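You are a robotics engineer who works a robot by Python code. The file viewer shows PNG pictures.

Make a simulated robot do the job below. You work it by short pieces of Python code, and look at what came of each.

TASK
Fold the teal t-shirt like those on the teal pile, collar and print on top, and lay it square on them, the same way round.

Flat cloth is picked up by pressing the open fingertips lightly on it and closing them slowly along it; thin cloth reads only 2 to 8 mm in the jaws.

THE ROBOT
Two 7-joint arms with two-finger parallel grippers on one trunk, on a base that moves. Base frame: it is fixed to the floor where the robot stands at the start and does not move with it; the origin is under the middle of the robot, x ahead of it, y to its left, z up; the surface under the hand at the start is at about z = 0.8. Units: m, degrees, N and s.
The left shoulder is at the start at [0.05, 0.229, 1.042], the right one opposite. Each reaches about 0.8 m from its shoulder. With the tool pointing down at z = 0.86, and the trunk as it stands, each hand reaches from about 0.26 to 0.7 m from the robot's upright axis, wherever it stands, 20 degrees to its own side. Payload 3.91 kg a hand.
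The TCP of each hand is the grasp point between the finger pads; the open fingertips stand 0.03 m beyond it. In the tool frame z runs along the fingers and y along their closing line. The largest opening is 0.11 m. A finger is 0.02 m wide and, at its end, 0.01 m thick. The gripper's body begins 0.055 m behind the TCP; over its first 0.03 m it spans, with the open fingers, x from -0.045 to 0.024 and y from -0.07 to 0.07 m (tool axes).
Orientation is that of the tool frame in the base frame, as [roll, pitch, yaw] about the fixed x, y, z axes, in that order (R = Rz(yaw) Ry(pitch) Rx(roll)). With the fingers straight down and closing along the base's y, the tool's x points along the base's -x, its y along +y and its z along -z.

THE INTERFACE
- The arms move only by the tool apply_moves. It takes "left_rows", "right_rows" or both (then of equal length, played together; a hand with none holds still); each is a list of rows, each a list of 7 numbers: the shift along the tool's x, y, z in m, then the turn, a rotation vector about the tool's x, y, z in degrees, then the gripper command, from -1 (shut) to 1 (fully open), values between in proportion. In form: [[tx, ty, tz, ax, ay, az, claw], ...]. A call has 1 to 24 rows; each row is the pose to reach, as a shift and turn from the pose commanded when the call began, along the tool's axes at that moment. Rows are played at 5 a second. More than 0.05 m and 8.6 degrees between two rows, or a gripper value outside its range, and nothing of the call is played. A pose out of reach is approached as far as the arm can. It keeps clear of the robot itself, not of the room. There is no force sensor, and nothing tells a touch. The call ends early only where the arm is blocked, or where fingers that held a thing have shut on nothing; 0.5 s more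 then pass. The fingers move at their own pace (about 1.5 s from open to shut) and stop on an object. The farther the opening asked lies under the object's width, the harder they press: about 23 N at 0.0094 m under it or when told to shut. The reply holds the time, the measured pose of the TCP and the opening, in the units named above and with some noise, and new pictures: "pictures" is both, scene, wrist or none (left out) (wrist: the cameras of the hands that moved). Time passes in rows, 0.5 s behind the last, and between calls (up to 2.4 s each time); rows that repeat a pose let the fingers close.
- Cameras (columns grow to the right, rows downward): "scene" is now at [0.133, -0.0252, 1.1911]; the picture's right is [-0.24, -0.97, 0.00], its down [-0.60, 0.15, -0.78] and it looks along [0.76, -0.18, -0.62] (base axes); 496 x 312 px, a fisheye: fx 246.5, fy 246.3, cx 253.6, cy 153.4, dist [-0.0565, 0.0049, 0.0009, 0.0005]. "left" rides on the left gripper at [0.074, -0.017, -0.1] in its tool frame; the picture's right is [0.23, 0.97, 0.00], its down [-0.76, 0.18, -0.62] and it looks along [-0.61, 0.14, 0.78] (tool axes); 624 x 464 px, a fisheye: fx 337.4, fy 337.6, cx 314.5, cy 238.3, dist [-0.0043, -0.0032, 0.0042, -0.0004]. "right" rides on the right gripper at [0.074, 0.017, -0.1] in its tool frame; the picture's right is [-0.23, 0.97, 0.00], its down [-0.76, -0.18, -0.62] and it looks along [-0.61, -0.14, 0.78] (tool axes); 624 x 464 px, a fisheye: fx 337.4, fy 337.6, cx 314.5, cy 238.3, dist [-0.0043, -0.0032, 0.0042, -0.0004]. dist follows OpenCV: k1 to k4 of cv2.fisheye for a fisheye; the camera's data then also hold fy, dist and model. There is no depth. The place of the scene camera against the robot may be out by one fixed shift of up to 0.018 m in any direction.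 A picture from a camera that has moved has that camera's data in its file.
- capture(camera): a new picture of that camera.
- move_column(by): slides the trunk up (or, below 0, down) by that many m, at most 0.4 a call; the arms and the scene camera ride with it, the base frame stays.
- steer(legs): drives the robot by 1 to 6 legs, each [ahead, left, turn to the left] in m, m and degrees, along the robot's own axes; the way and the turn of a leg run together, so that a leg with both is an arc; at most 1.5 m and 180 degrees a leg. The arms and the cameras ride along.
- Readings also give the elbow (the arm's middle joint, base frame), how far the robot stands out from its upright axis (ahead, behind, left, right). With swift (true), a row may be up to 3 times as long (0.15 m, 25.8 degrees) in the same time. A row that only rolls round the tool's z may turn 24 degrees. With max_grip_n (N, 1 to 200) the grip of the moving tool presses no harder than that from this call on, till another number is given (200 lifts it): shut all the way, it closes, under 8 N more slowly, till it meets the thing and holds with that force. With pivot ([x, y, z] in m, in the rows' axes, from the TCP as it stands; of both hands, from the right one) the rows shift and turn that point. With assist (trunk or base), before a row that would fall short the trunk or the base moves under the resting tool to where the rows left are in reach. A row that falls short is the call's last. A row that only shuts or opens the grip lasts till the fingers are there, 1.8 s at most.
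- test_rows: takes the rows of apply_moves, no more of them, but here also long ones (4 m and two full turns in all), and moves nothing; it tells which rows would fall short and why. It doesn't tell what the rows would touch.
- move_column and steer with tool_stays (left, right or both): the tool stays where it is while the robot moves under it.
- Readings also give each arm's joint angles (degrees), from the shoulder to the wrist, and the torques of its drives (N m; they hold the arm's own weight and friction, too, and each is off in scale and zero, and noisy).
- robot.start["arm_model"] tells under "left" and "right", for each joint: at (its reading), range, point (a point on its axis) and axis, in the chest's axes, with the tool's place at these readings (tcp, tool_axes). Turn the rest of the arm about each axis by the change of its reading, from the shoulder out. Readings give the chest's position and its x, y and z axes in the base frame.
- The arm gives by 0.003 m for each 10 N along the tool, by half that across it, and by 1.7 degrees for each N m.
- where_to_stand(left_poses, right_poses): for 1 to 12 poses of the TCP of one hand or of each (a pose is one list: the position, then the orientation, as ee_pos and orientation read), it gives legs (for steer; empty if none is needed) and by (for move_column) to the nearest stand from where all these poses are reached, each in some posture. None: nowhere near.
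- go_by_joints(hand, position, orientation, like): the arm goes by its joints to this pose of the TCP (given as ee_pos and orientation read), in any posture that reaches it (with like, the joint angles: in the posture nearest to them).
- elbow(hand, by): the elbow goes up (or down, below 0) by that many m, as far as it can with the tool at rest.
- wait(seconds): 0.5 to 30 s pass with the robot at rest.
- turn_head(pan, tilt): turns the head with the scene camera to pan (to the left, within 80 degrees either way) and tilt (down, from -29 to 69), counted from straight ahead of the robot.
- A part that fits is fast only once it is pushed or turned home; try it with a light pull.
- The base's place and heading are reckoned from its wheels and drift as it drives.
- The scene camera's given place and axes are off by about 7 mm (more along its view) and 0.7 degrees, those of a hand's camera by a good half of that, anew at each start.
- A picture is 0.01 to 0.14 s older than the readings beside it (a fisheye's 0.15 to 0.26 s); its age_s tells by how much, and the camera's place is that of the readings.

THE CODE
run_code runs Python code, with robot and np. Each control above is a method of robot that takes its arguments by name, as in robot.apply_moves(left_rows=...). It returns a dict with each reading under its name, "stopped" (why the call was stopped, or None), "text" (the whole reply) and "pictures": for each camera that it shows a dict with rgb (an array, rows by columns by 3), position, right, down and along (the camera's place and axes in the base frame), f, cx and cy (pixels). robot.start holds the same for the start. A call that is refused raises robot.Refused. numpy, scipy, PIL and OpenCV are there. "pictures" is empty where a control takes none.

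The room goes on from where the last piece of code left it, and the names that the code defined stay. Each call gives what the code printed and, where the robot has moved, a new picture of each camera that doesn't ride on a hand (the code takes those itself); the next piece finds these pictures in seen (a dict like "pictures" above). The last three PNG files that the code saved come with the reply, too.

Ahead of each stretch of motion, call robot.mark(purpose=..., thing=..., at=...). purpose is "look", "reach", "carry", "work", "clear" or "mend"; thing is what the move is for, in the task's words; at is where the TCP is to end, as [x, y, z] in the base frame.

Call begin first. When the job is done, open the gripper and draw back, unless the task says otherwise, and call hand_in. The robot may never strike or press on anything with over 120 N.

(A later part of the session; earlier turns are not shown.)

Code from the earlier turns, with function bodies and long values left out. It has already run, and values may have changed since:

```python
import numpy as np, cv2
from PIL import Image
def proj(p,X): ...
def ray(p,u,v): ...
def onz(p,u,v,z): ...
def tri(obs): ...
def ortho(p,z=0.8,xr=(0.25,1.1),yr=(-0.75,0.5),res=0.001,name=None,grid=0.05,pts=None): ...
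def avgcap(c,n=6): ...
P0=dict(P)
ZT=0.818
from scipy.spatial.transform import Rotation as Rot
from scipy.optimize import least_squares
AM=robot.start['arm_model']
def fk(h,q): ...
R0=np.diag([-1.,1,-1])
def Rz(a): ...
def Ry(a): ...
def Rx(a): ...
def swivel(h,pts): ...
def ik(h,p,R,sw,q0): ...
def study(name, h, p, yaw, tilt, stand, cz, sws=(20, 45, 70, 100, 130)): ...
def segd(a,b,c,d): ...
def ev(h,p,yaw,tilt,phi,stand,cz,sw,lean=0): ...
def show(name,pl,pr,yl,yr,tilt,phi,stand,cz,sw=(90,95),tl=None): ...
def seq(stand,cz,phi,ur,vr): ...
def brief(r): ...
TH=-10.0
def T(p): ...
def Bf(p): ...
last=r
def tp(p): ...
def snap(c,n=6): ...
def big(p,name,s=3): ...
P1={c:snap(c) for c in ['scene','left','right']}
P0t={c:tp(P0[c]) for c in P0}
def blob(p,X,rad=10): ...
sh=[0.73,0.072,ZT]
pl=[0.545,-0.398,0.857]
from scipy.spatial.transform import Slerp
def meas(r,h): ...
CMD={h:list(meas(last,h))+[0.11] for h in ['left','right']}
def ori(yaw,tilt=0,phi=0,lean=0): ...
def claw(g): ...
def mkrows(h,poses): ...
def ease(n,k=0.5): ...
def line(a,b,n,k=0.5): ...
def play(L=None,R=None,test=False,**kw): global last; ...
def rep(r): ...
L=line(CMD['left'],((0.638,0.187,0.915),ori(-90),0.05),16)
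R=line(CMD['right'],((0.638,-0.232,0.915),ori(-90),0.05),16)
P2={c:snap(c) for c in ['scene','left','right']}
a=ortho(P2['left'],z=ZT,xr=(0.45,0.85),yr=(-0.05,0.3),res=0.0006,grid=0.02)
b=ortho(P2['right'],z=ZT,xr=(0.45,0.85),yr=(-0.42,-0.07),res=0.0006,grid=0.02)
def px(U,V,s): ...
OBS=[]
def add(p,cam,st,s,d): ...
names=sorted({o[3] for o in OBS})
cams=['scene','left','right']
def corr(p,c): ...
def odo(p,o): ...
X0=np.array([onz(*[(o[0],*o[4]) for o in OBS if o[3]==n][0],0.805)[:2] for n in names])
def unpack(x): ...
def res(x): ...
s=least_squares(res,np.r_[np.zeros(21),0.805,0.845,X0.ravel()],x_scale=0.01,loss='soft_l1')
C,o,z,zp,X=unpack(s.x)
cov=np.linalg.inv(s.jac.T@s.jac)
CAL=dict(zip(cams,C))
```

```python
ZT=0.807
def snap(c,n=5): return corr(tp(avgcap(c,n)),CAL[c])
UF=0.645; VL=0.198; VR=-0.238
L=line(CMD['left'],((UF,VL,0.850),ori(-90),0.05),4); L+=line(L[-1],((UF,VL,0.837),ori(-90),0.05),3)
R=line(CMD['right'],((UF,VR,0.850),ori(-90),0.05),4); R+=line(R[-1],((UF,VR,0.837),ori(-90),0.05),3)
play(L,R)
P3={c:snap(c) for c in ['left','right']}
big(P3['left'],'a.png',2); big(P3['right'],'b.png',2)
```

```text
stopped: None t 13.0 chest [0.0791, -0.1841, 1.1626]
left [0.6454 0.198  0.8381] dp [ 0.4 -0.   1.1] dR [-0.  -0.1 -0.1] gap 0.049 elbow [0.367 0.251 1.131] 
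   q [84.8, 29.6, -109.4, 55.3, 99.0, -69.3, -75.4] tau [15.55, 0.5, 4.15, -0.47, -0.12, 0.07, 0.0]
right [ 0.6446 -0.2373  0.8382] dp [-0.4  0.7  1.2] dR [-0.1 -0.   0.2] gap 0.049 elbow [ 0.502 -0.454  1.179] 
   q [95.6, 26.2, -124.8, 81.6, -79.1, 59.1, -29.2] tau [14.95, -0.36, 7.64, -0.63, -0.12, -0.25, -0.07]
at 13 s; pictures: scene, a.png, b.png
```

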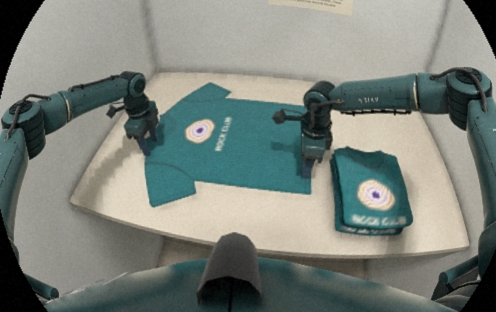

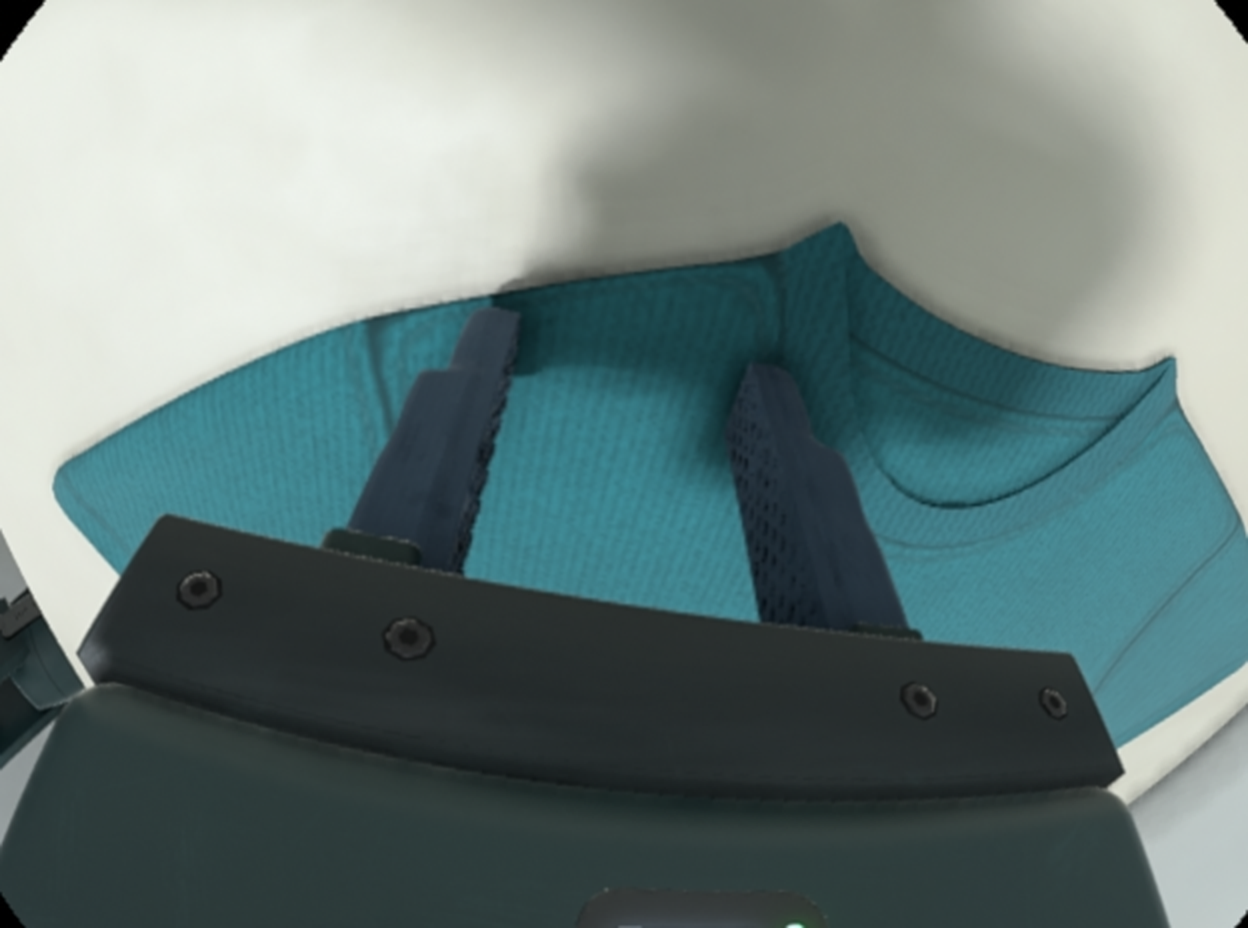

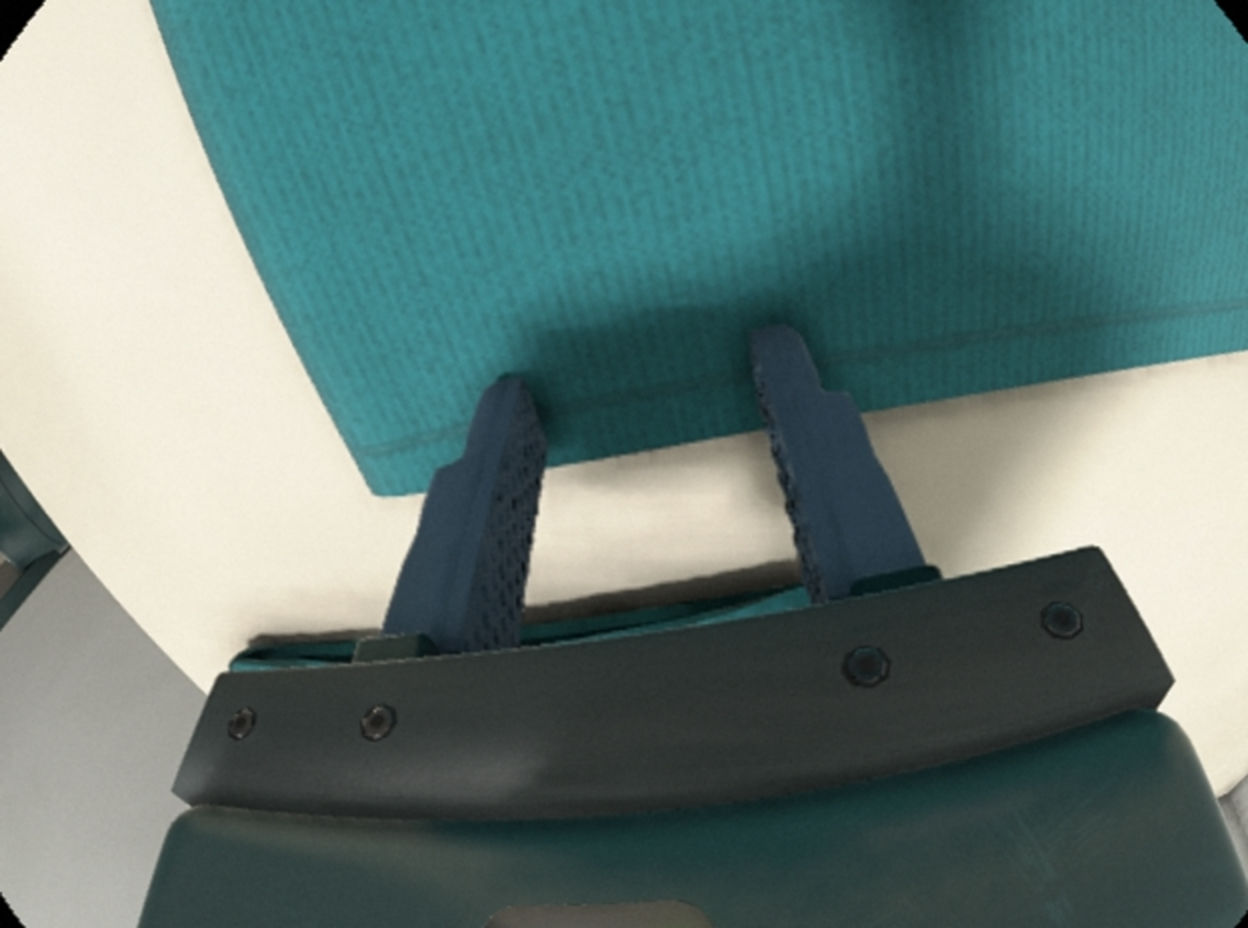

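```python
l2=corr(P2['left'],CAL['left']); r2=corr(P2['right'],CAL['right'])
print(tri([(l2,*px(800,130,2)),(P3['left'],*px(842,223,2))]))
print(tri([(l2,*px(471,196,2)),(P3['left'],*px(368,320,2))]))
print(tri([(l2,*px(1073,239,2)),(P3['left'],*px(1174,356,2))]))
print(tri([(r2,*px(459,364,2)),(P3['right'],*px(375,495,2))]))
L=line(CMD['left'],((UF,VL,0.832),ori(-90),0.05),2)
R=line(CMD['right'],((UF,VR,0.832),ori(-90),0.05),2)
play(L,R)
P3b={c:snap(c) for c in ['left','right']}
def pair(name,a,b,box=(150,60,480,330),s=2):
    ims=[Image.fromarray(p['rgb']).crop(box).resize(((box[2]-box[0])*s,(box[3]-box[1])*s),Image.LANCZOS) for p in (a,b)]
    Image.fromarray(np.hstack([np.array(i) for i in ims])).save(name)
pair('a.png',P3b['left'],P3b['right'])
```

```text
(array([0.68745734, 0.23571033, 0.79074186]), [np.float64(0.0004794803681631388), np.float64(0.0004808931295147044)])
(array([0.58551836, 0.19038836, 0.79803522]), [np.float64(0.0007642206768320211), np.float64(0.000764799435021839)])
(array([0.80596647, 0.23743293, 0.79535869]), [np.float64(0.0007091871402614304), np.float64(0.0007108034250427072)])
(array([ 0.56425972, -0.25525415,  0.80471055]), [np.float64(0.0006818792746810219), np.float64(0.0006825613900928175)])
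stopped: None t 13.7 chest [0.0784, -0.1842, 1.1627]
left [0.6447 0.1981 0.8337] dp [-0.3  0.1  1.7] dR [-0.  -0.1 -0.1] gap 0.049 elbow [0.367 0.249 1.128] 
   q [84.2, 29.4, -109.3, 54.8, 98.9, -68.9, -75.6] tau [15.16, -0.51, 3.98, -1.17, -0.13, 0.07, 0.06]
right [ 0.6446 -0.2374  0.8354] dp [-0.4  0.6  3.4] dR [-0.1 -0.1  0.2] gap 0.049 elbow [ 0.501 -0.454  1.177] 
   q [95.1, 26.0, -124.8, 81.3, -79.3, 58.9, -29.2] tau [13.94, -0.22, 6.3, -0.28, -0.15, -0.39, 0.0]
at 14 s; pictures: scene, a.png
```

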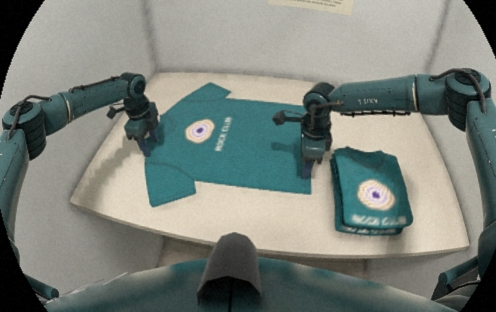

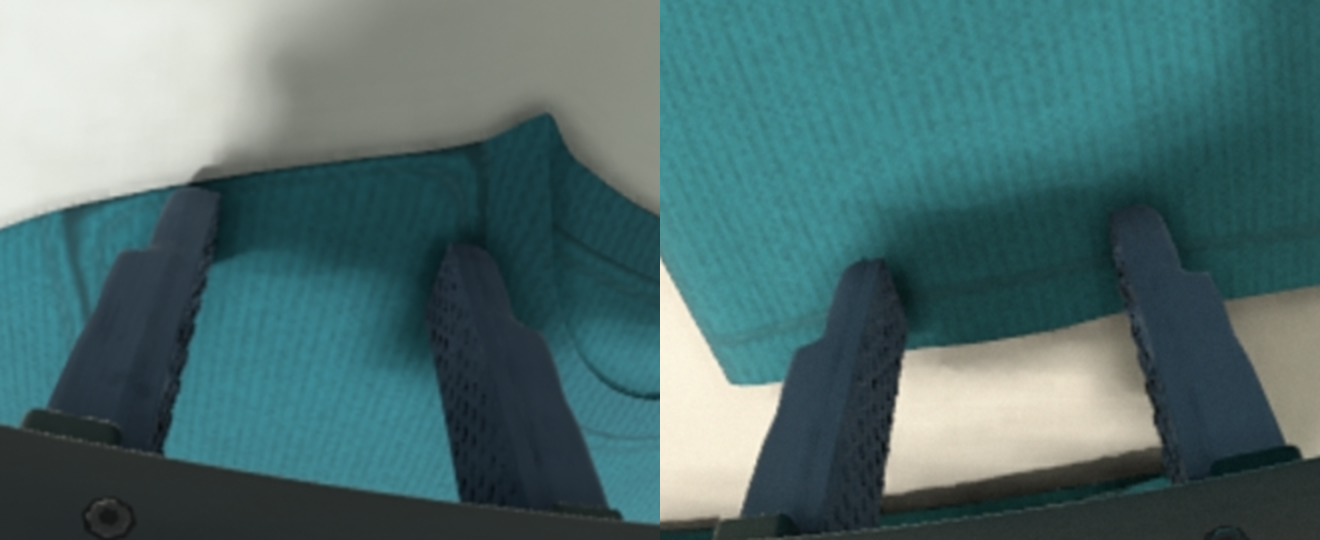

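```python
L=line(CMD['left'],((UF,VL,0.828),ori(-90),0.05),2)
play(L,None)
P3b={c:snap(c) for c in ['left','right']}
pair('a.png',P3b['left'],P3b['right'])
```

```text
stopped: None t 14.5 chest [0.0781, -0.1843, 1.1627]
left [0.6454 0.1981 0.8326] dp [0.4 0.1 4.6] dR [ 0.  -0.2 -0. ] gap 0.049 elbow [0.369 0.248 1.127] 
   q [83.9, 29.2, -109.2, 54.3, 98.9, -68.8, -75.8] tau [12.51, -0.55, 3.06, -0.82, -0.11, 0.24, -0.01]
right [ 0.6445 -0.2375  0.8354] dp [-0.5  0.5  3.4] dR [-0.1 -0.2  0.2] gap 0.049 elbow [ 0.502 -0.453  1.177] 
   q [95.1, 26.0, -124.8, 81.3, -79.3, 58.8, -29.2] tau [13.7, -0.18, 6.47, -0.18, -0.09, -0.26, -0.06]
at 15 s; pictures: scene, a.png
```

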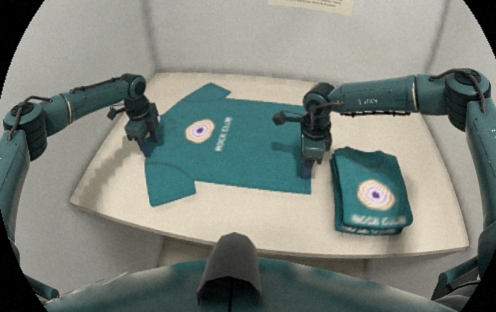

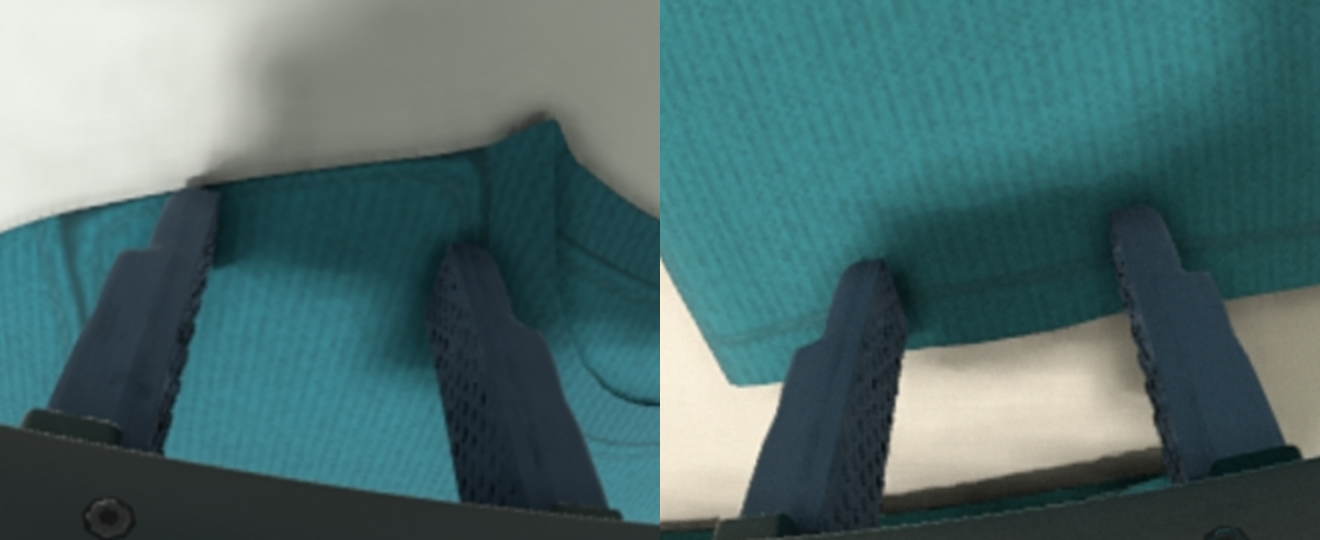

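```python
robot.mark(purpose='work',thing='teal t-shirt, pinch the near fold line',at=list(Bf((UF,VL,0.83))))
gs=[0.044,0.038,0.032,0.026,0.020,0.014,0.0,0.0]
L=[((UF,VL,0.829),ori(-90),g) for g in gs]
R=[((UF,VR,0.8315),ori(-90),g) for g in gs]
play(L,R)
P4={c:snap(c) for c in ['scene','left','right']}
big(P4['left'],'a.png',2); big(P4['right'],'b.png',2); big(P4['scene'],'c.png',3)
```

```text
stopped: None t 27.3 chest [0.0782, -0.1842, 1.1626]
left [0.6459 0.1976 0.8327] dp [ 0.9 -0.4  3.7] dR [-0.1 -0.5  0. ] gap 0.006 elbow [0.367 0.249 1.127] 
   q [83.9, 29.4, -109.0, 54.7, 98.6, -68.7, -75.5] tau [13.43, -0.15, 3.11, -0.63, -0.16, -0.05, 0.0]
right [ 0.6448 -0.237   0.8354] dp [-0.2  1.   3.9] dR [ 0.3 -0.3  0.2] gap 0.0056 elbow [ 0.502 -0.455  1.177] 
   q [95.1, 26.2, -124.6, 81.4, -79.5, 58.6, -29.1] tau [12.97, 0.53, 5.21, -0.25, -0.15, 0.02, -0.04]
at 27 s; pictures: scene, a.png, b.png, c.png
```

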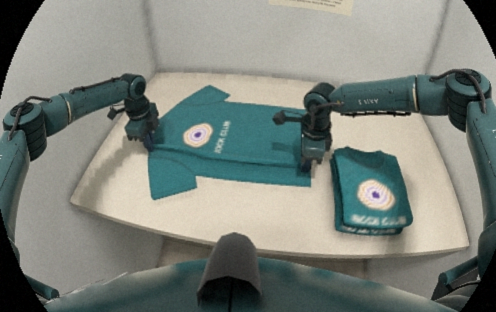

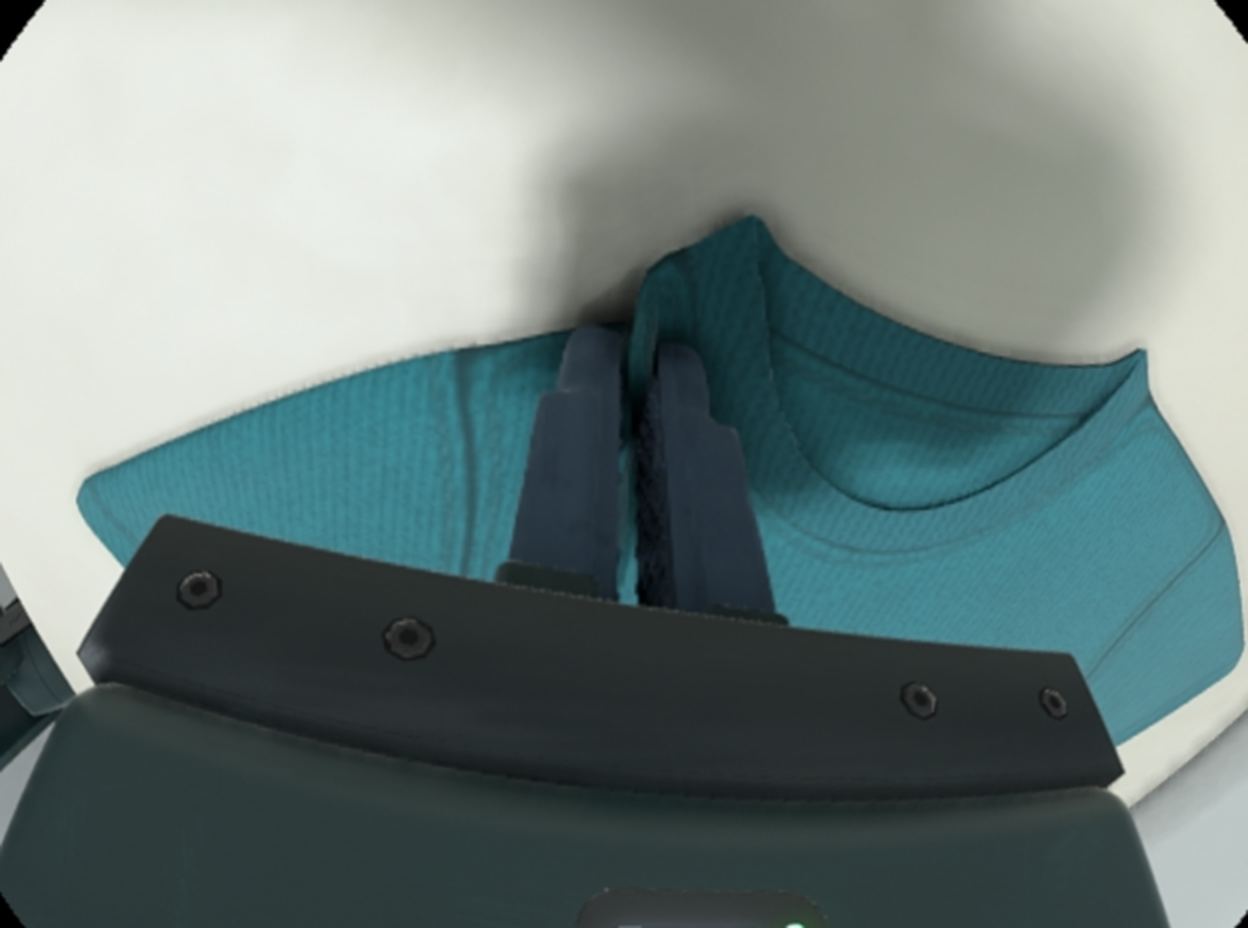

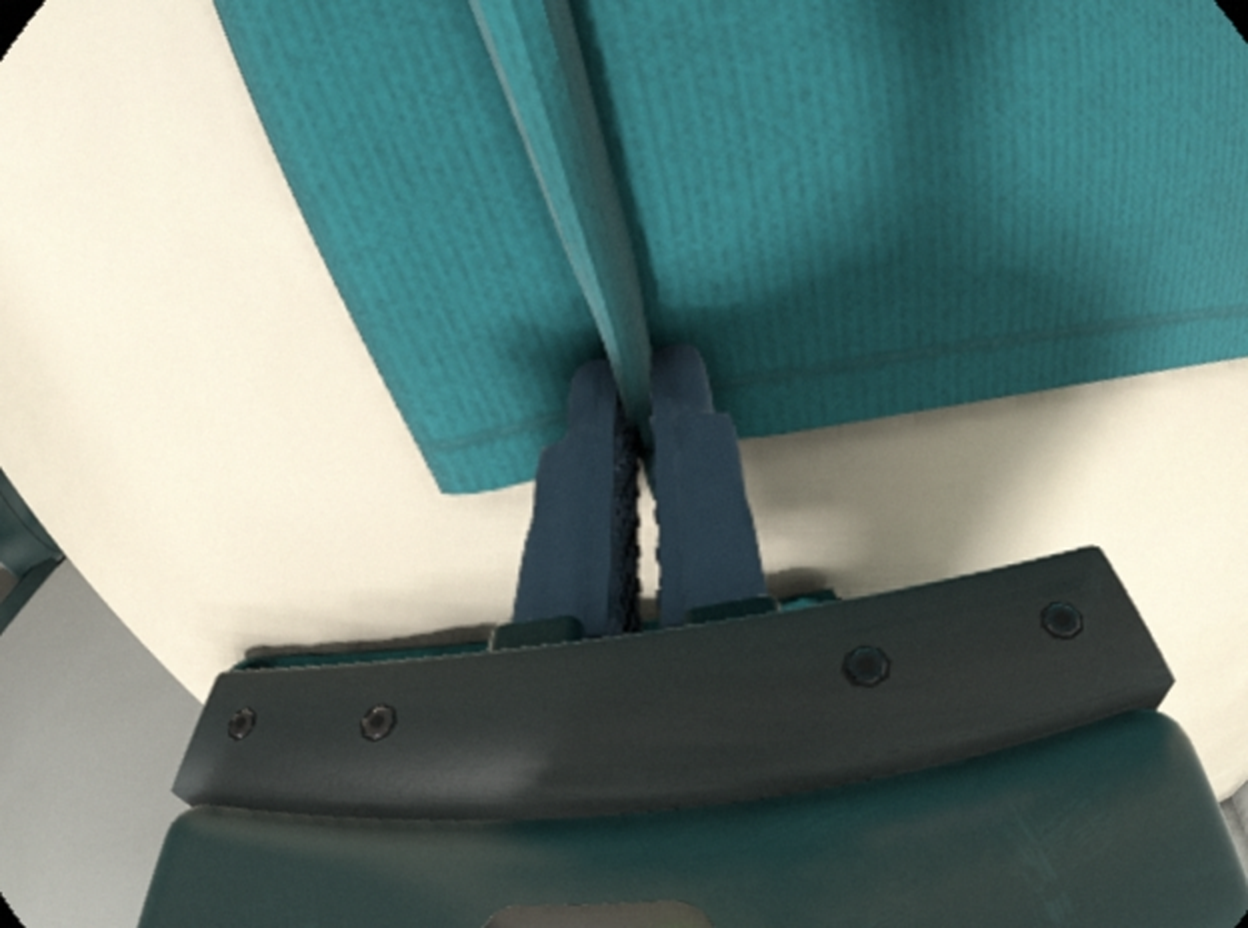

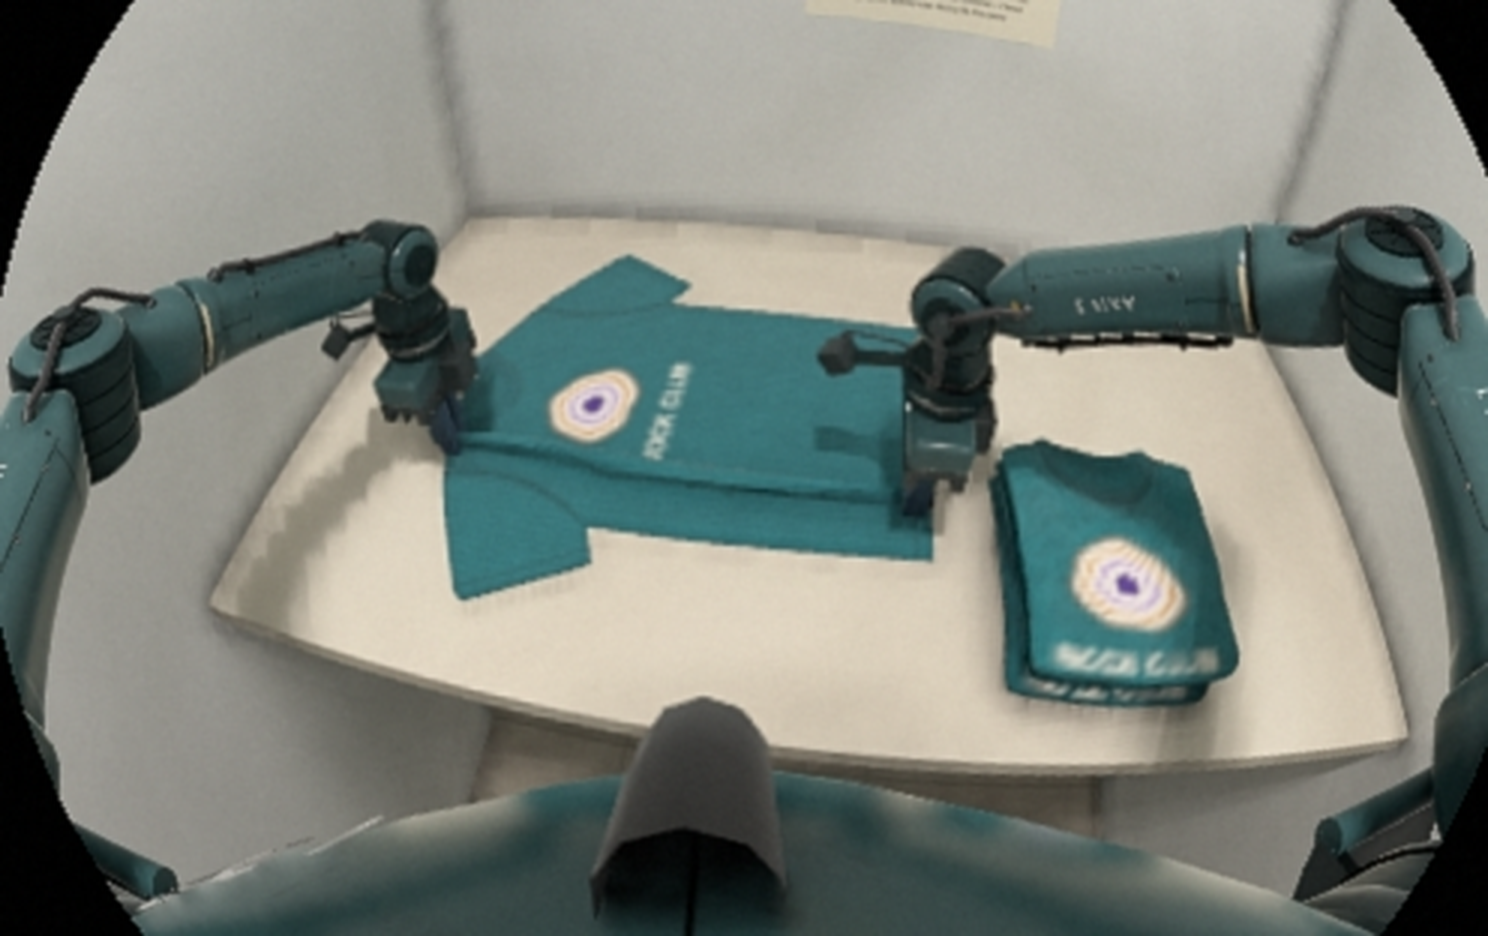

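```python
def chestT(r):
    return T(r['chest position']), Rz(-TH)@np.array(r['chest axes']).T
def simik(h,q,poses,ch):
    c,Bm=ch; q=np.array(q,float); out=[]; rg=np.array(AM[h]['range'])
    for p,Rt,g in poses:
        pc=Bm.T@(np.array(p)-c); Rc=Bm.T@Rt
        for it in range(8):
            t,Rr,pts=fk(h,q); e=np.r_[pc-t,Rot.from_matrix(Rc@Rr.T).as_rotvec()]
            if np.linalg.norm(e)<1e-4: break
            J=np.zeros((6,7))
            for i in range(7):
                dq=q.copy(); dq[i]+=0.01; t2,R2,_=fk(h,dq)
                J[:,i]=np.r_[t2-t,Rot.from_matrix(R2@Rr.T).as_rotvec()]/0.01
            q=np.clip(q+np.linalg.pinv(J,1e-3)@e,rg[:,0],rg[:,1])
        t,Rr,pts=fk(h,q)
        out.append((q.copy(),Bm@pts[3]+c,swivel(h,pts),np.linalg.norm(pc-t)))
    return out
ch=chestT(last)
# check against the move already made
for h,q0,a,b in [('left',[110.2,16.3,-108.7,74.0,112.6,-83.8,53.0],(0.618,-0.007,1.046),(0.638,0.187,0.915)),('right',[122.4,54.0,-111.8,123.8,-71.9,83.9,-114.4],(0.504,-0.305,1.047),(0.638,-0.232,0.915))]:
    o_=simik(h,q0,line((a,ori(10),0),(b,ori(-90),0),16),ch); print(h,o_[-1], swivel(h,fk(h,q0)[2]), swivel(h,fk(h,last[h+'_joint angles'])[2]))
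PHI=10; av=np.array([np.sin(np.radians(PHI)),np.cos(np.radians(PHI)),0]); nv=np.array([av[1],-av[0],0]); Z=np.array([0,0,1.])
ZTAB=0.803; SPAN=VL-VR
LE=np.array([0.60,0.205,ZTAB])
def hands(n,hgt,tilt,g=0.0,span=SPAN):
    Rm=ori(-90,tilt,PHI); tip=LE+n*nv+hgt*Z
    return (tip-0.03*Rm[:,2],Rm,g),(tip-span*av-0.03*Rm[:,2],Rm,g)
keys=[hands(0.02,0.36,0),hands(0.19,0.17,30),hands(0.015,0.015,42)]
for i,h in enumerate(['left','right']):
    ps=[]; a=CMD[h]
    for k in keys: ps+=line(a,k[i],9); a=k[i]
    for q,E,sw,e in simik(h,last[h+'_joint angles'],ps,ch)[2::3]: print(h,q.round(0),E.round(3),round(sw),round(e,4))
```

```text
left (array([  93.46636904,   33.34805293, -108.61211886,   64.61575247,  100.01641431,  -76.29565621,  -70.53695183]), array([0.35586018, 0.2659524 , 1.17276009]), np.float64(105.79748798199786), np.float64(6.043792633938573e-08)) 111.62471086276977 107.4829770546068
right (array([ 104.35794486,   28.52273971, -122.25957541,   87.37376299,  -74.93686449,   66.05359528,  -27.84710337]), array([ 0.49192534, -0.46733897,  1.22207137]), np.float64(117.21426205773714), np.float64(2.5110444150937053e-08)) 103.65775321245914 118.6449942565979
left [  95.   35. -108.   64.  100.  -79.  -75.] [0.351 0.271 1.181] 105 0.0
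left [ 109.   35. -104.   64.  105.  -95.  -80.] [0.336 0.271 1.245] 100 0.0
left [ 118.   30. -101.   53.  108. -107.  -87.] [0.337 0.246 1.29 ] 98 0.0
left [ 112.   31. -101.   56.  104.  -92.  -86.] [0.347 0.252 1.261] 98 0.0
left [ 102.   29. -101.   54.  100.  -71.  -86.] [0.364 0.248 1.217] 99 0.0
left [  94.   25. -100.   47.   97.  -57.  -88.] [0.381 0.231 1.179] 99 0.0
left [  93.   39. -105.   71.   88.  -46.  -75.] [0.335 0.289 1.169] 102 0.0
left [  88.   52. -111.   91.   67.  -33.  -57.] [0.278 0.333 1.149] 105 0.0
left [  79.   60. -110.   99.   45.  -27.  -42.] [0.236 0.351 1.124] 106 0.0
right [ 108.   31. -122.   94.  -75.   67.  -21.] [ 0.483 -0.482  1.239] 117 0.0
right [ 125.   34. -115.  100.  -63.   82.  -15.] [ 0.447 -0.502  1.308] 114 0.0
right [ 135.   33. -109.   96.  -53.   94.  -12.] [ 0.419 -0.499  1.35 ] 113 0.0
right [ 131.   34. -114.  100.  -66.   84.  -12.] [ 0.431 -0.502  1.332] 115 0.0
right [ 124.   33. -122.  101.  -85.   71.   -7.] [ 0.451 -0.495  1.306] 119 0.0
right [ 118.   30. -128.   98. -101.   62.    0.] [ 0.469 -0.481  1.28 ] 123 0.0
right [ 116.   29. -132.  111. -115.   63.   20.] [ 0.476 -0.473  1.271] 125 0.0
right [ 107.   22. -135.  121. -132.   72.   44.] [ 0.497 -0.435  1.234] 126 0.0
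right [  97.   14. -137.  124. -141.   83.   58.] [ 0.508 -0.392  1.184] 123 0.0
at 27 s; pictures: none, as the robot has not moved
```

```python
top=hands(0.02,0.372,0)
mid=[((np.array(CMD[h][0])+top[i][0])/2,Slerp([0,1],Rot.from_matrix([CMD[h][1],top[i][1]]))(0.5).as_matrix(),0.0) for i,h in enumerate(['left','right'])]
def line2(a,b,n,s0=0.0,s1=1.0):
    sl=Slerp([0,1],Rot.from_matrix([a[1],b[1]]))
    return lambda s:(np.array(a[0])+(np.array(b[0])-np.array(a[0]))*s,sl(min(s,1)).as_matrix(),a[2]+(b[2]-a[2])*s)
L=[];R=[]
for s in ease(10,0.6):
    for i,(h,S) in enumerate([('left',L),('right',R)]):
        p,Rm,g=line2(CMD[h],mid[i],1)(s**2)
        p[2]=CMD[h][0][2]+(mid[i][0][2]-CMD[h][0][2])*s
        S.append((p,Rm,0.0))
robot.mark(purpose='work',thing='teal t-shirt, fold both sides under',at=list(Bf(top[0][0])))
play(L,R)
def look3(n=4):
    Q={c:snap(c,n) for c in ['scene','left','right']}
    big(Q['left'],'a.png',2); big(Q['right'],'b.png',2); big(Q['scene'],'c.png',3); return Q
P5=look3()
```

```text
stopped: None t 29.8 chest [0.0792, -0.1841, 1.1622]
left [0.6328 0.1994 1.0184] dp [ 0.4 -0.4  1.4] dR [-0.  -0.2 -0. ] gap 0.0041 elbow [0.341 0.276 1.215] 
   q [102.6, 36.2, -104.2, 66.5, 101.9, -87.9, -76.3] tau [13.99, -2.04, 5.05, -1.39, -0.11, -0.07, -0.04]
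right [ 0.5936 -0.2337  1.02  ] dp [-0.9 -0.7  1.7] dR [ 0.2 -0.1  0.1] gap 0.0055 elbow [ 0.464 -0.497  1.278] 
   q [117.6, 33.8, -118.0, 99.7, -69.0, 75.3, -17.5] tau [13.22, -0.99, 8.43, -1.45, -0.05, 0.1, -0.09]
at 31 s; pictures: scene, a.png, b.png, c.png
```

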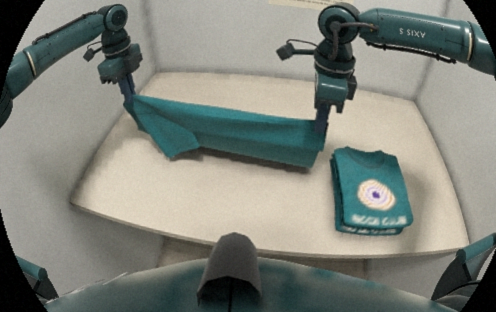

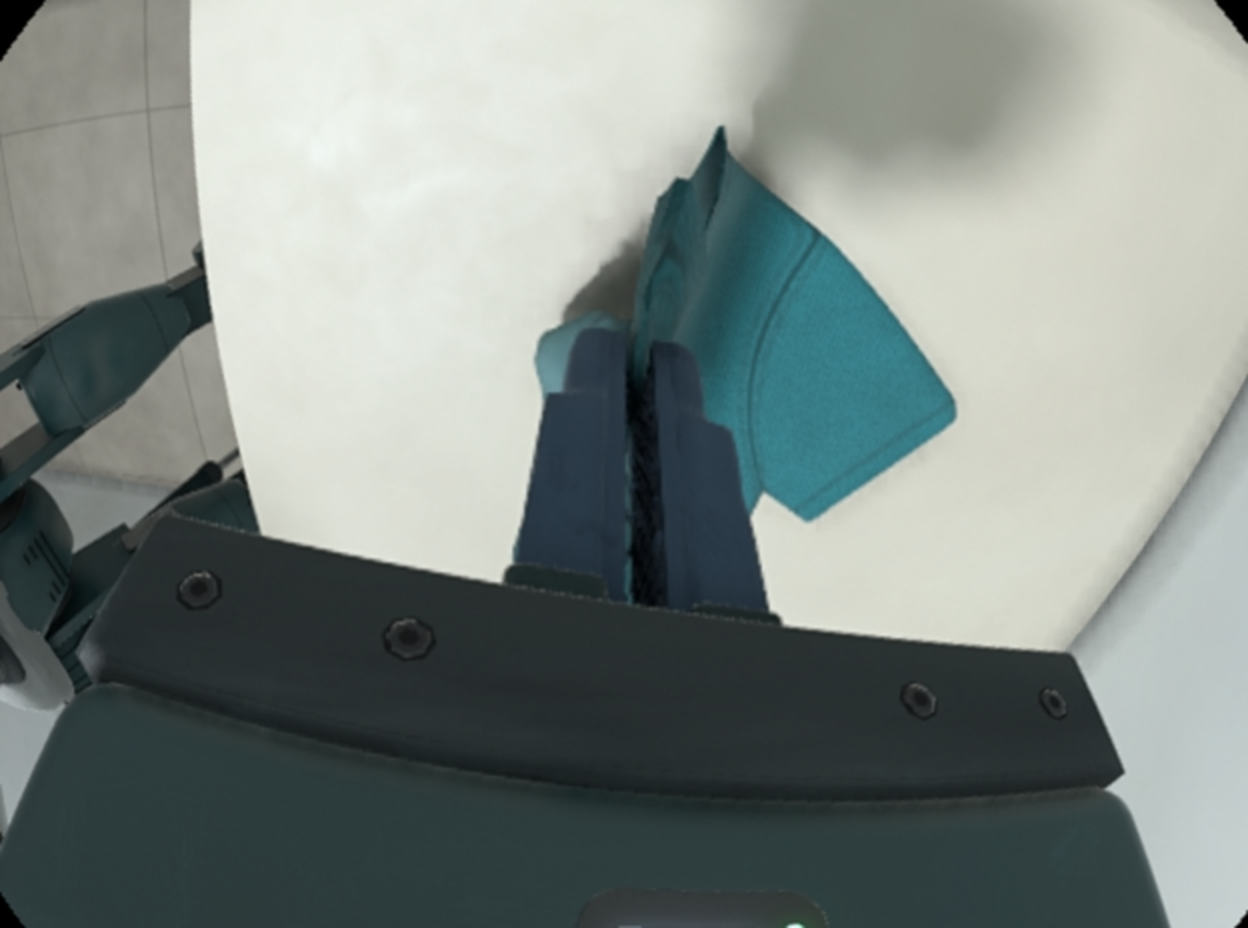

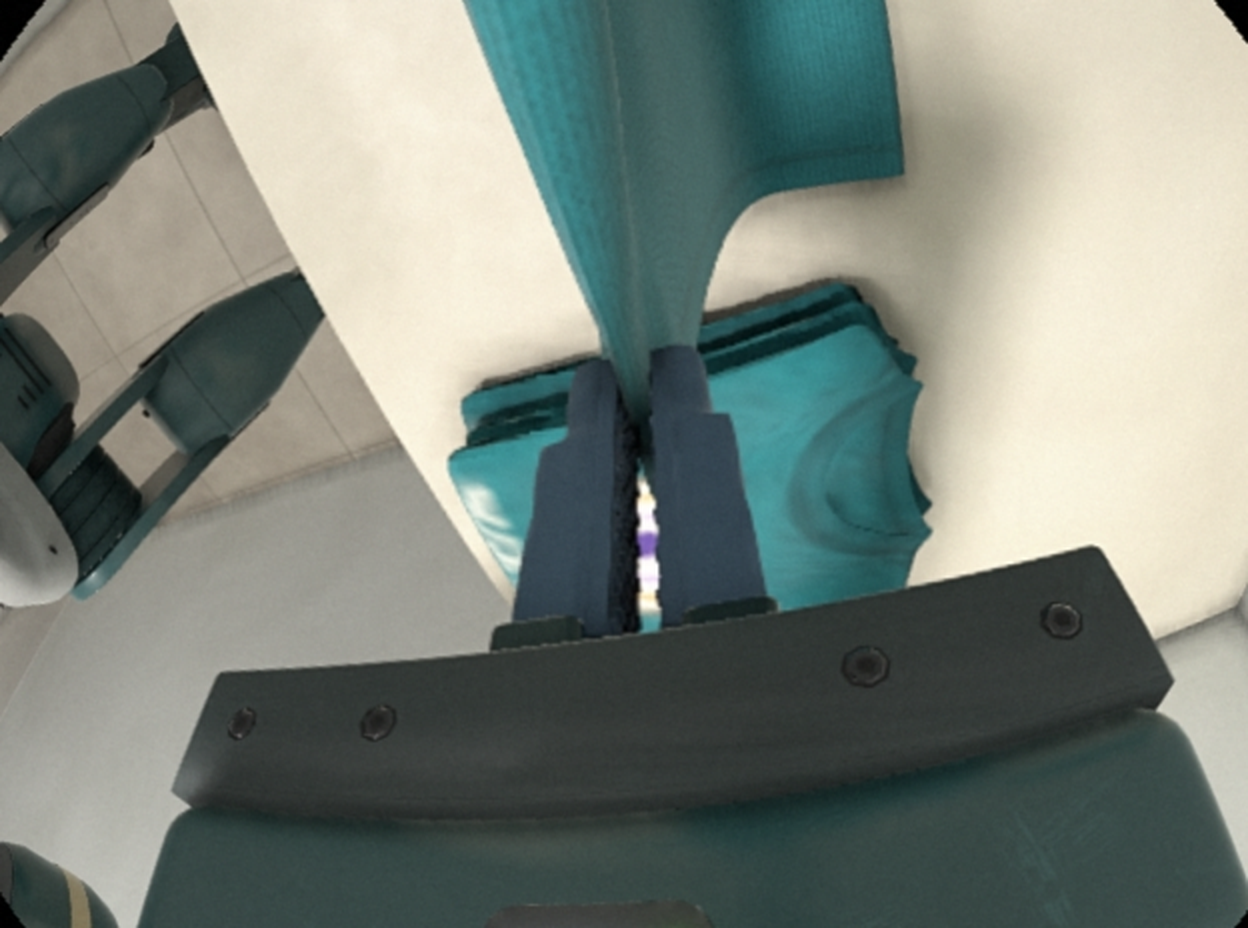

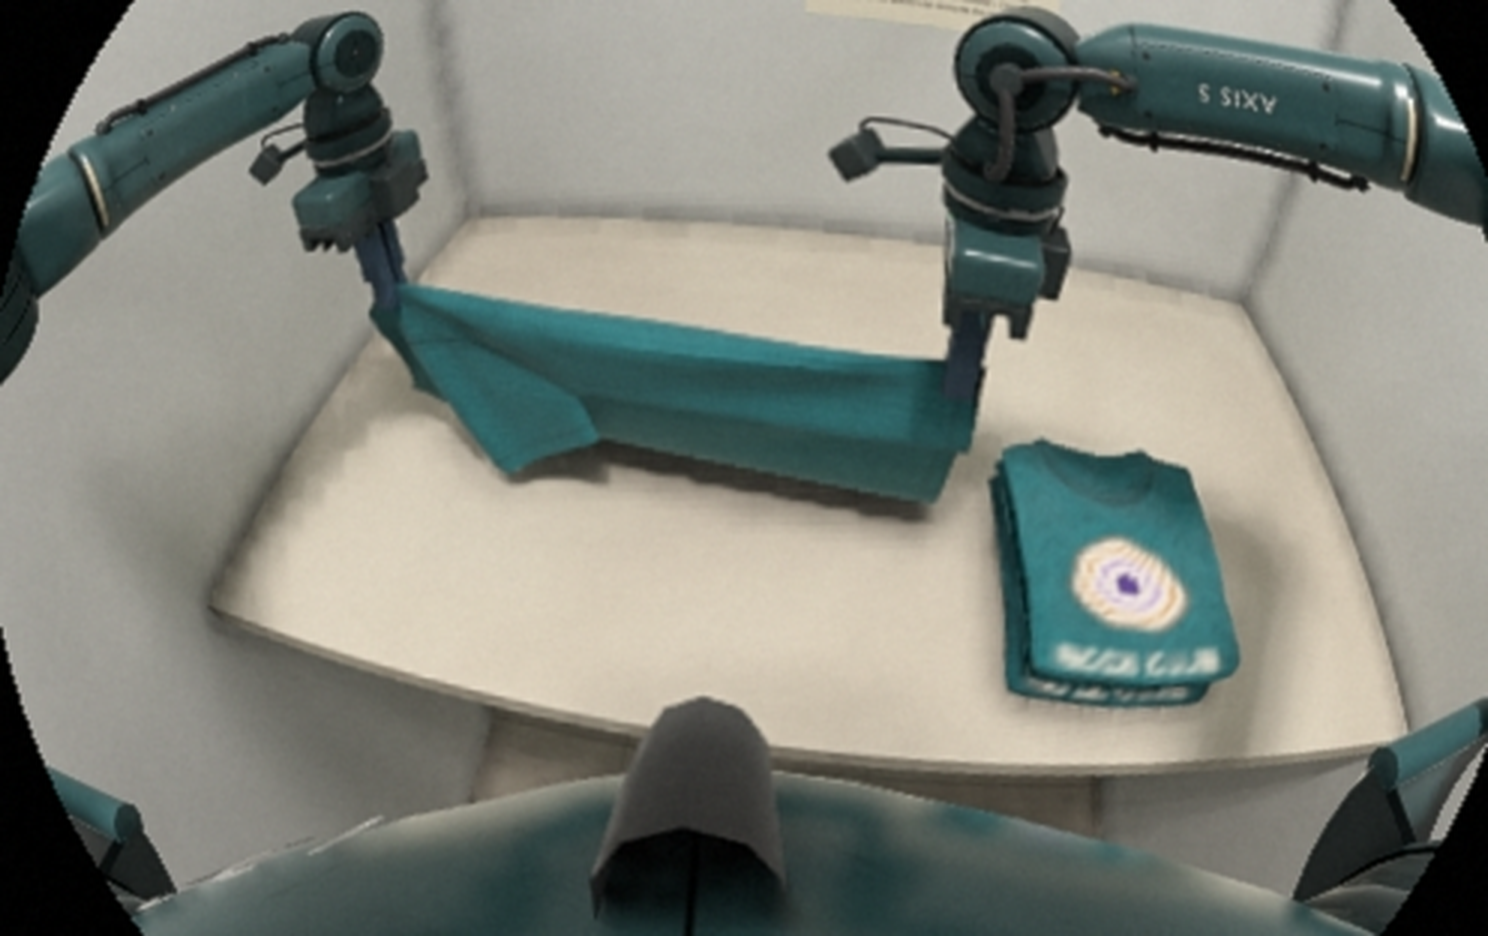

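```python
L=line(CMD['left'],top[0],10,0.7); R=line(CMD['right'],top[1],10,0.7)
play(L,R)
P6=look3()
```

```text
stopped: None t 33.1 chest [0.0793, -0.1841, 1.1623]
left [0.6195 0.2013 1.2062] dp [-0.1 -0.2  1.2] dR [ 0.1 -0.  -0. ] gap 0.0041 elbow [0.339 0.24  1.295] 
   q [119.0, 28.9, -101.1, 50.6, 107.6, -108.5, -88.0] tau [14.37, -1.91, 3.47, -1.54, -0.19, 0.04, 0.01]
right [ 0.5431 -0.2285  1.2064] dp [-0.9 -0.6  1.4] dR [ 0.2 -0.   0.3] gap 0.0055 elbow [ 0.416 -0.497  1.354] 
   q [136.2, 32.4, -108.5, 94.4, -51.5, 95.5, -12.6] tau [12.06, -0.49, 7.48, -2.17, -0.05, 0.13, 0.0]
at 34 s; pictures: scene, a.png, b.png, c.png
```

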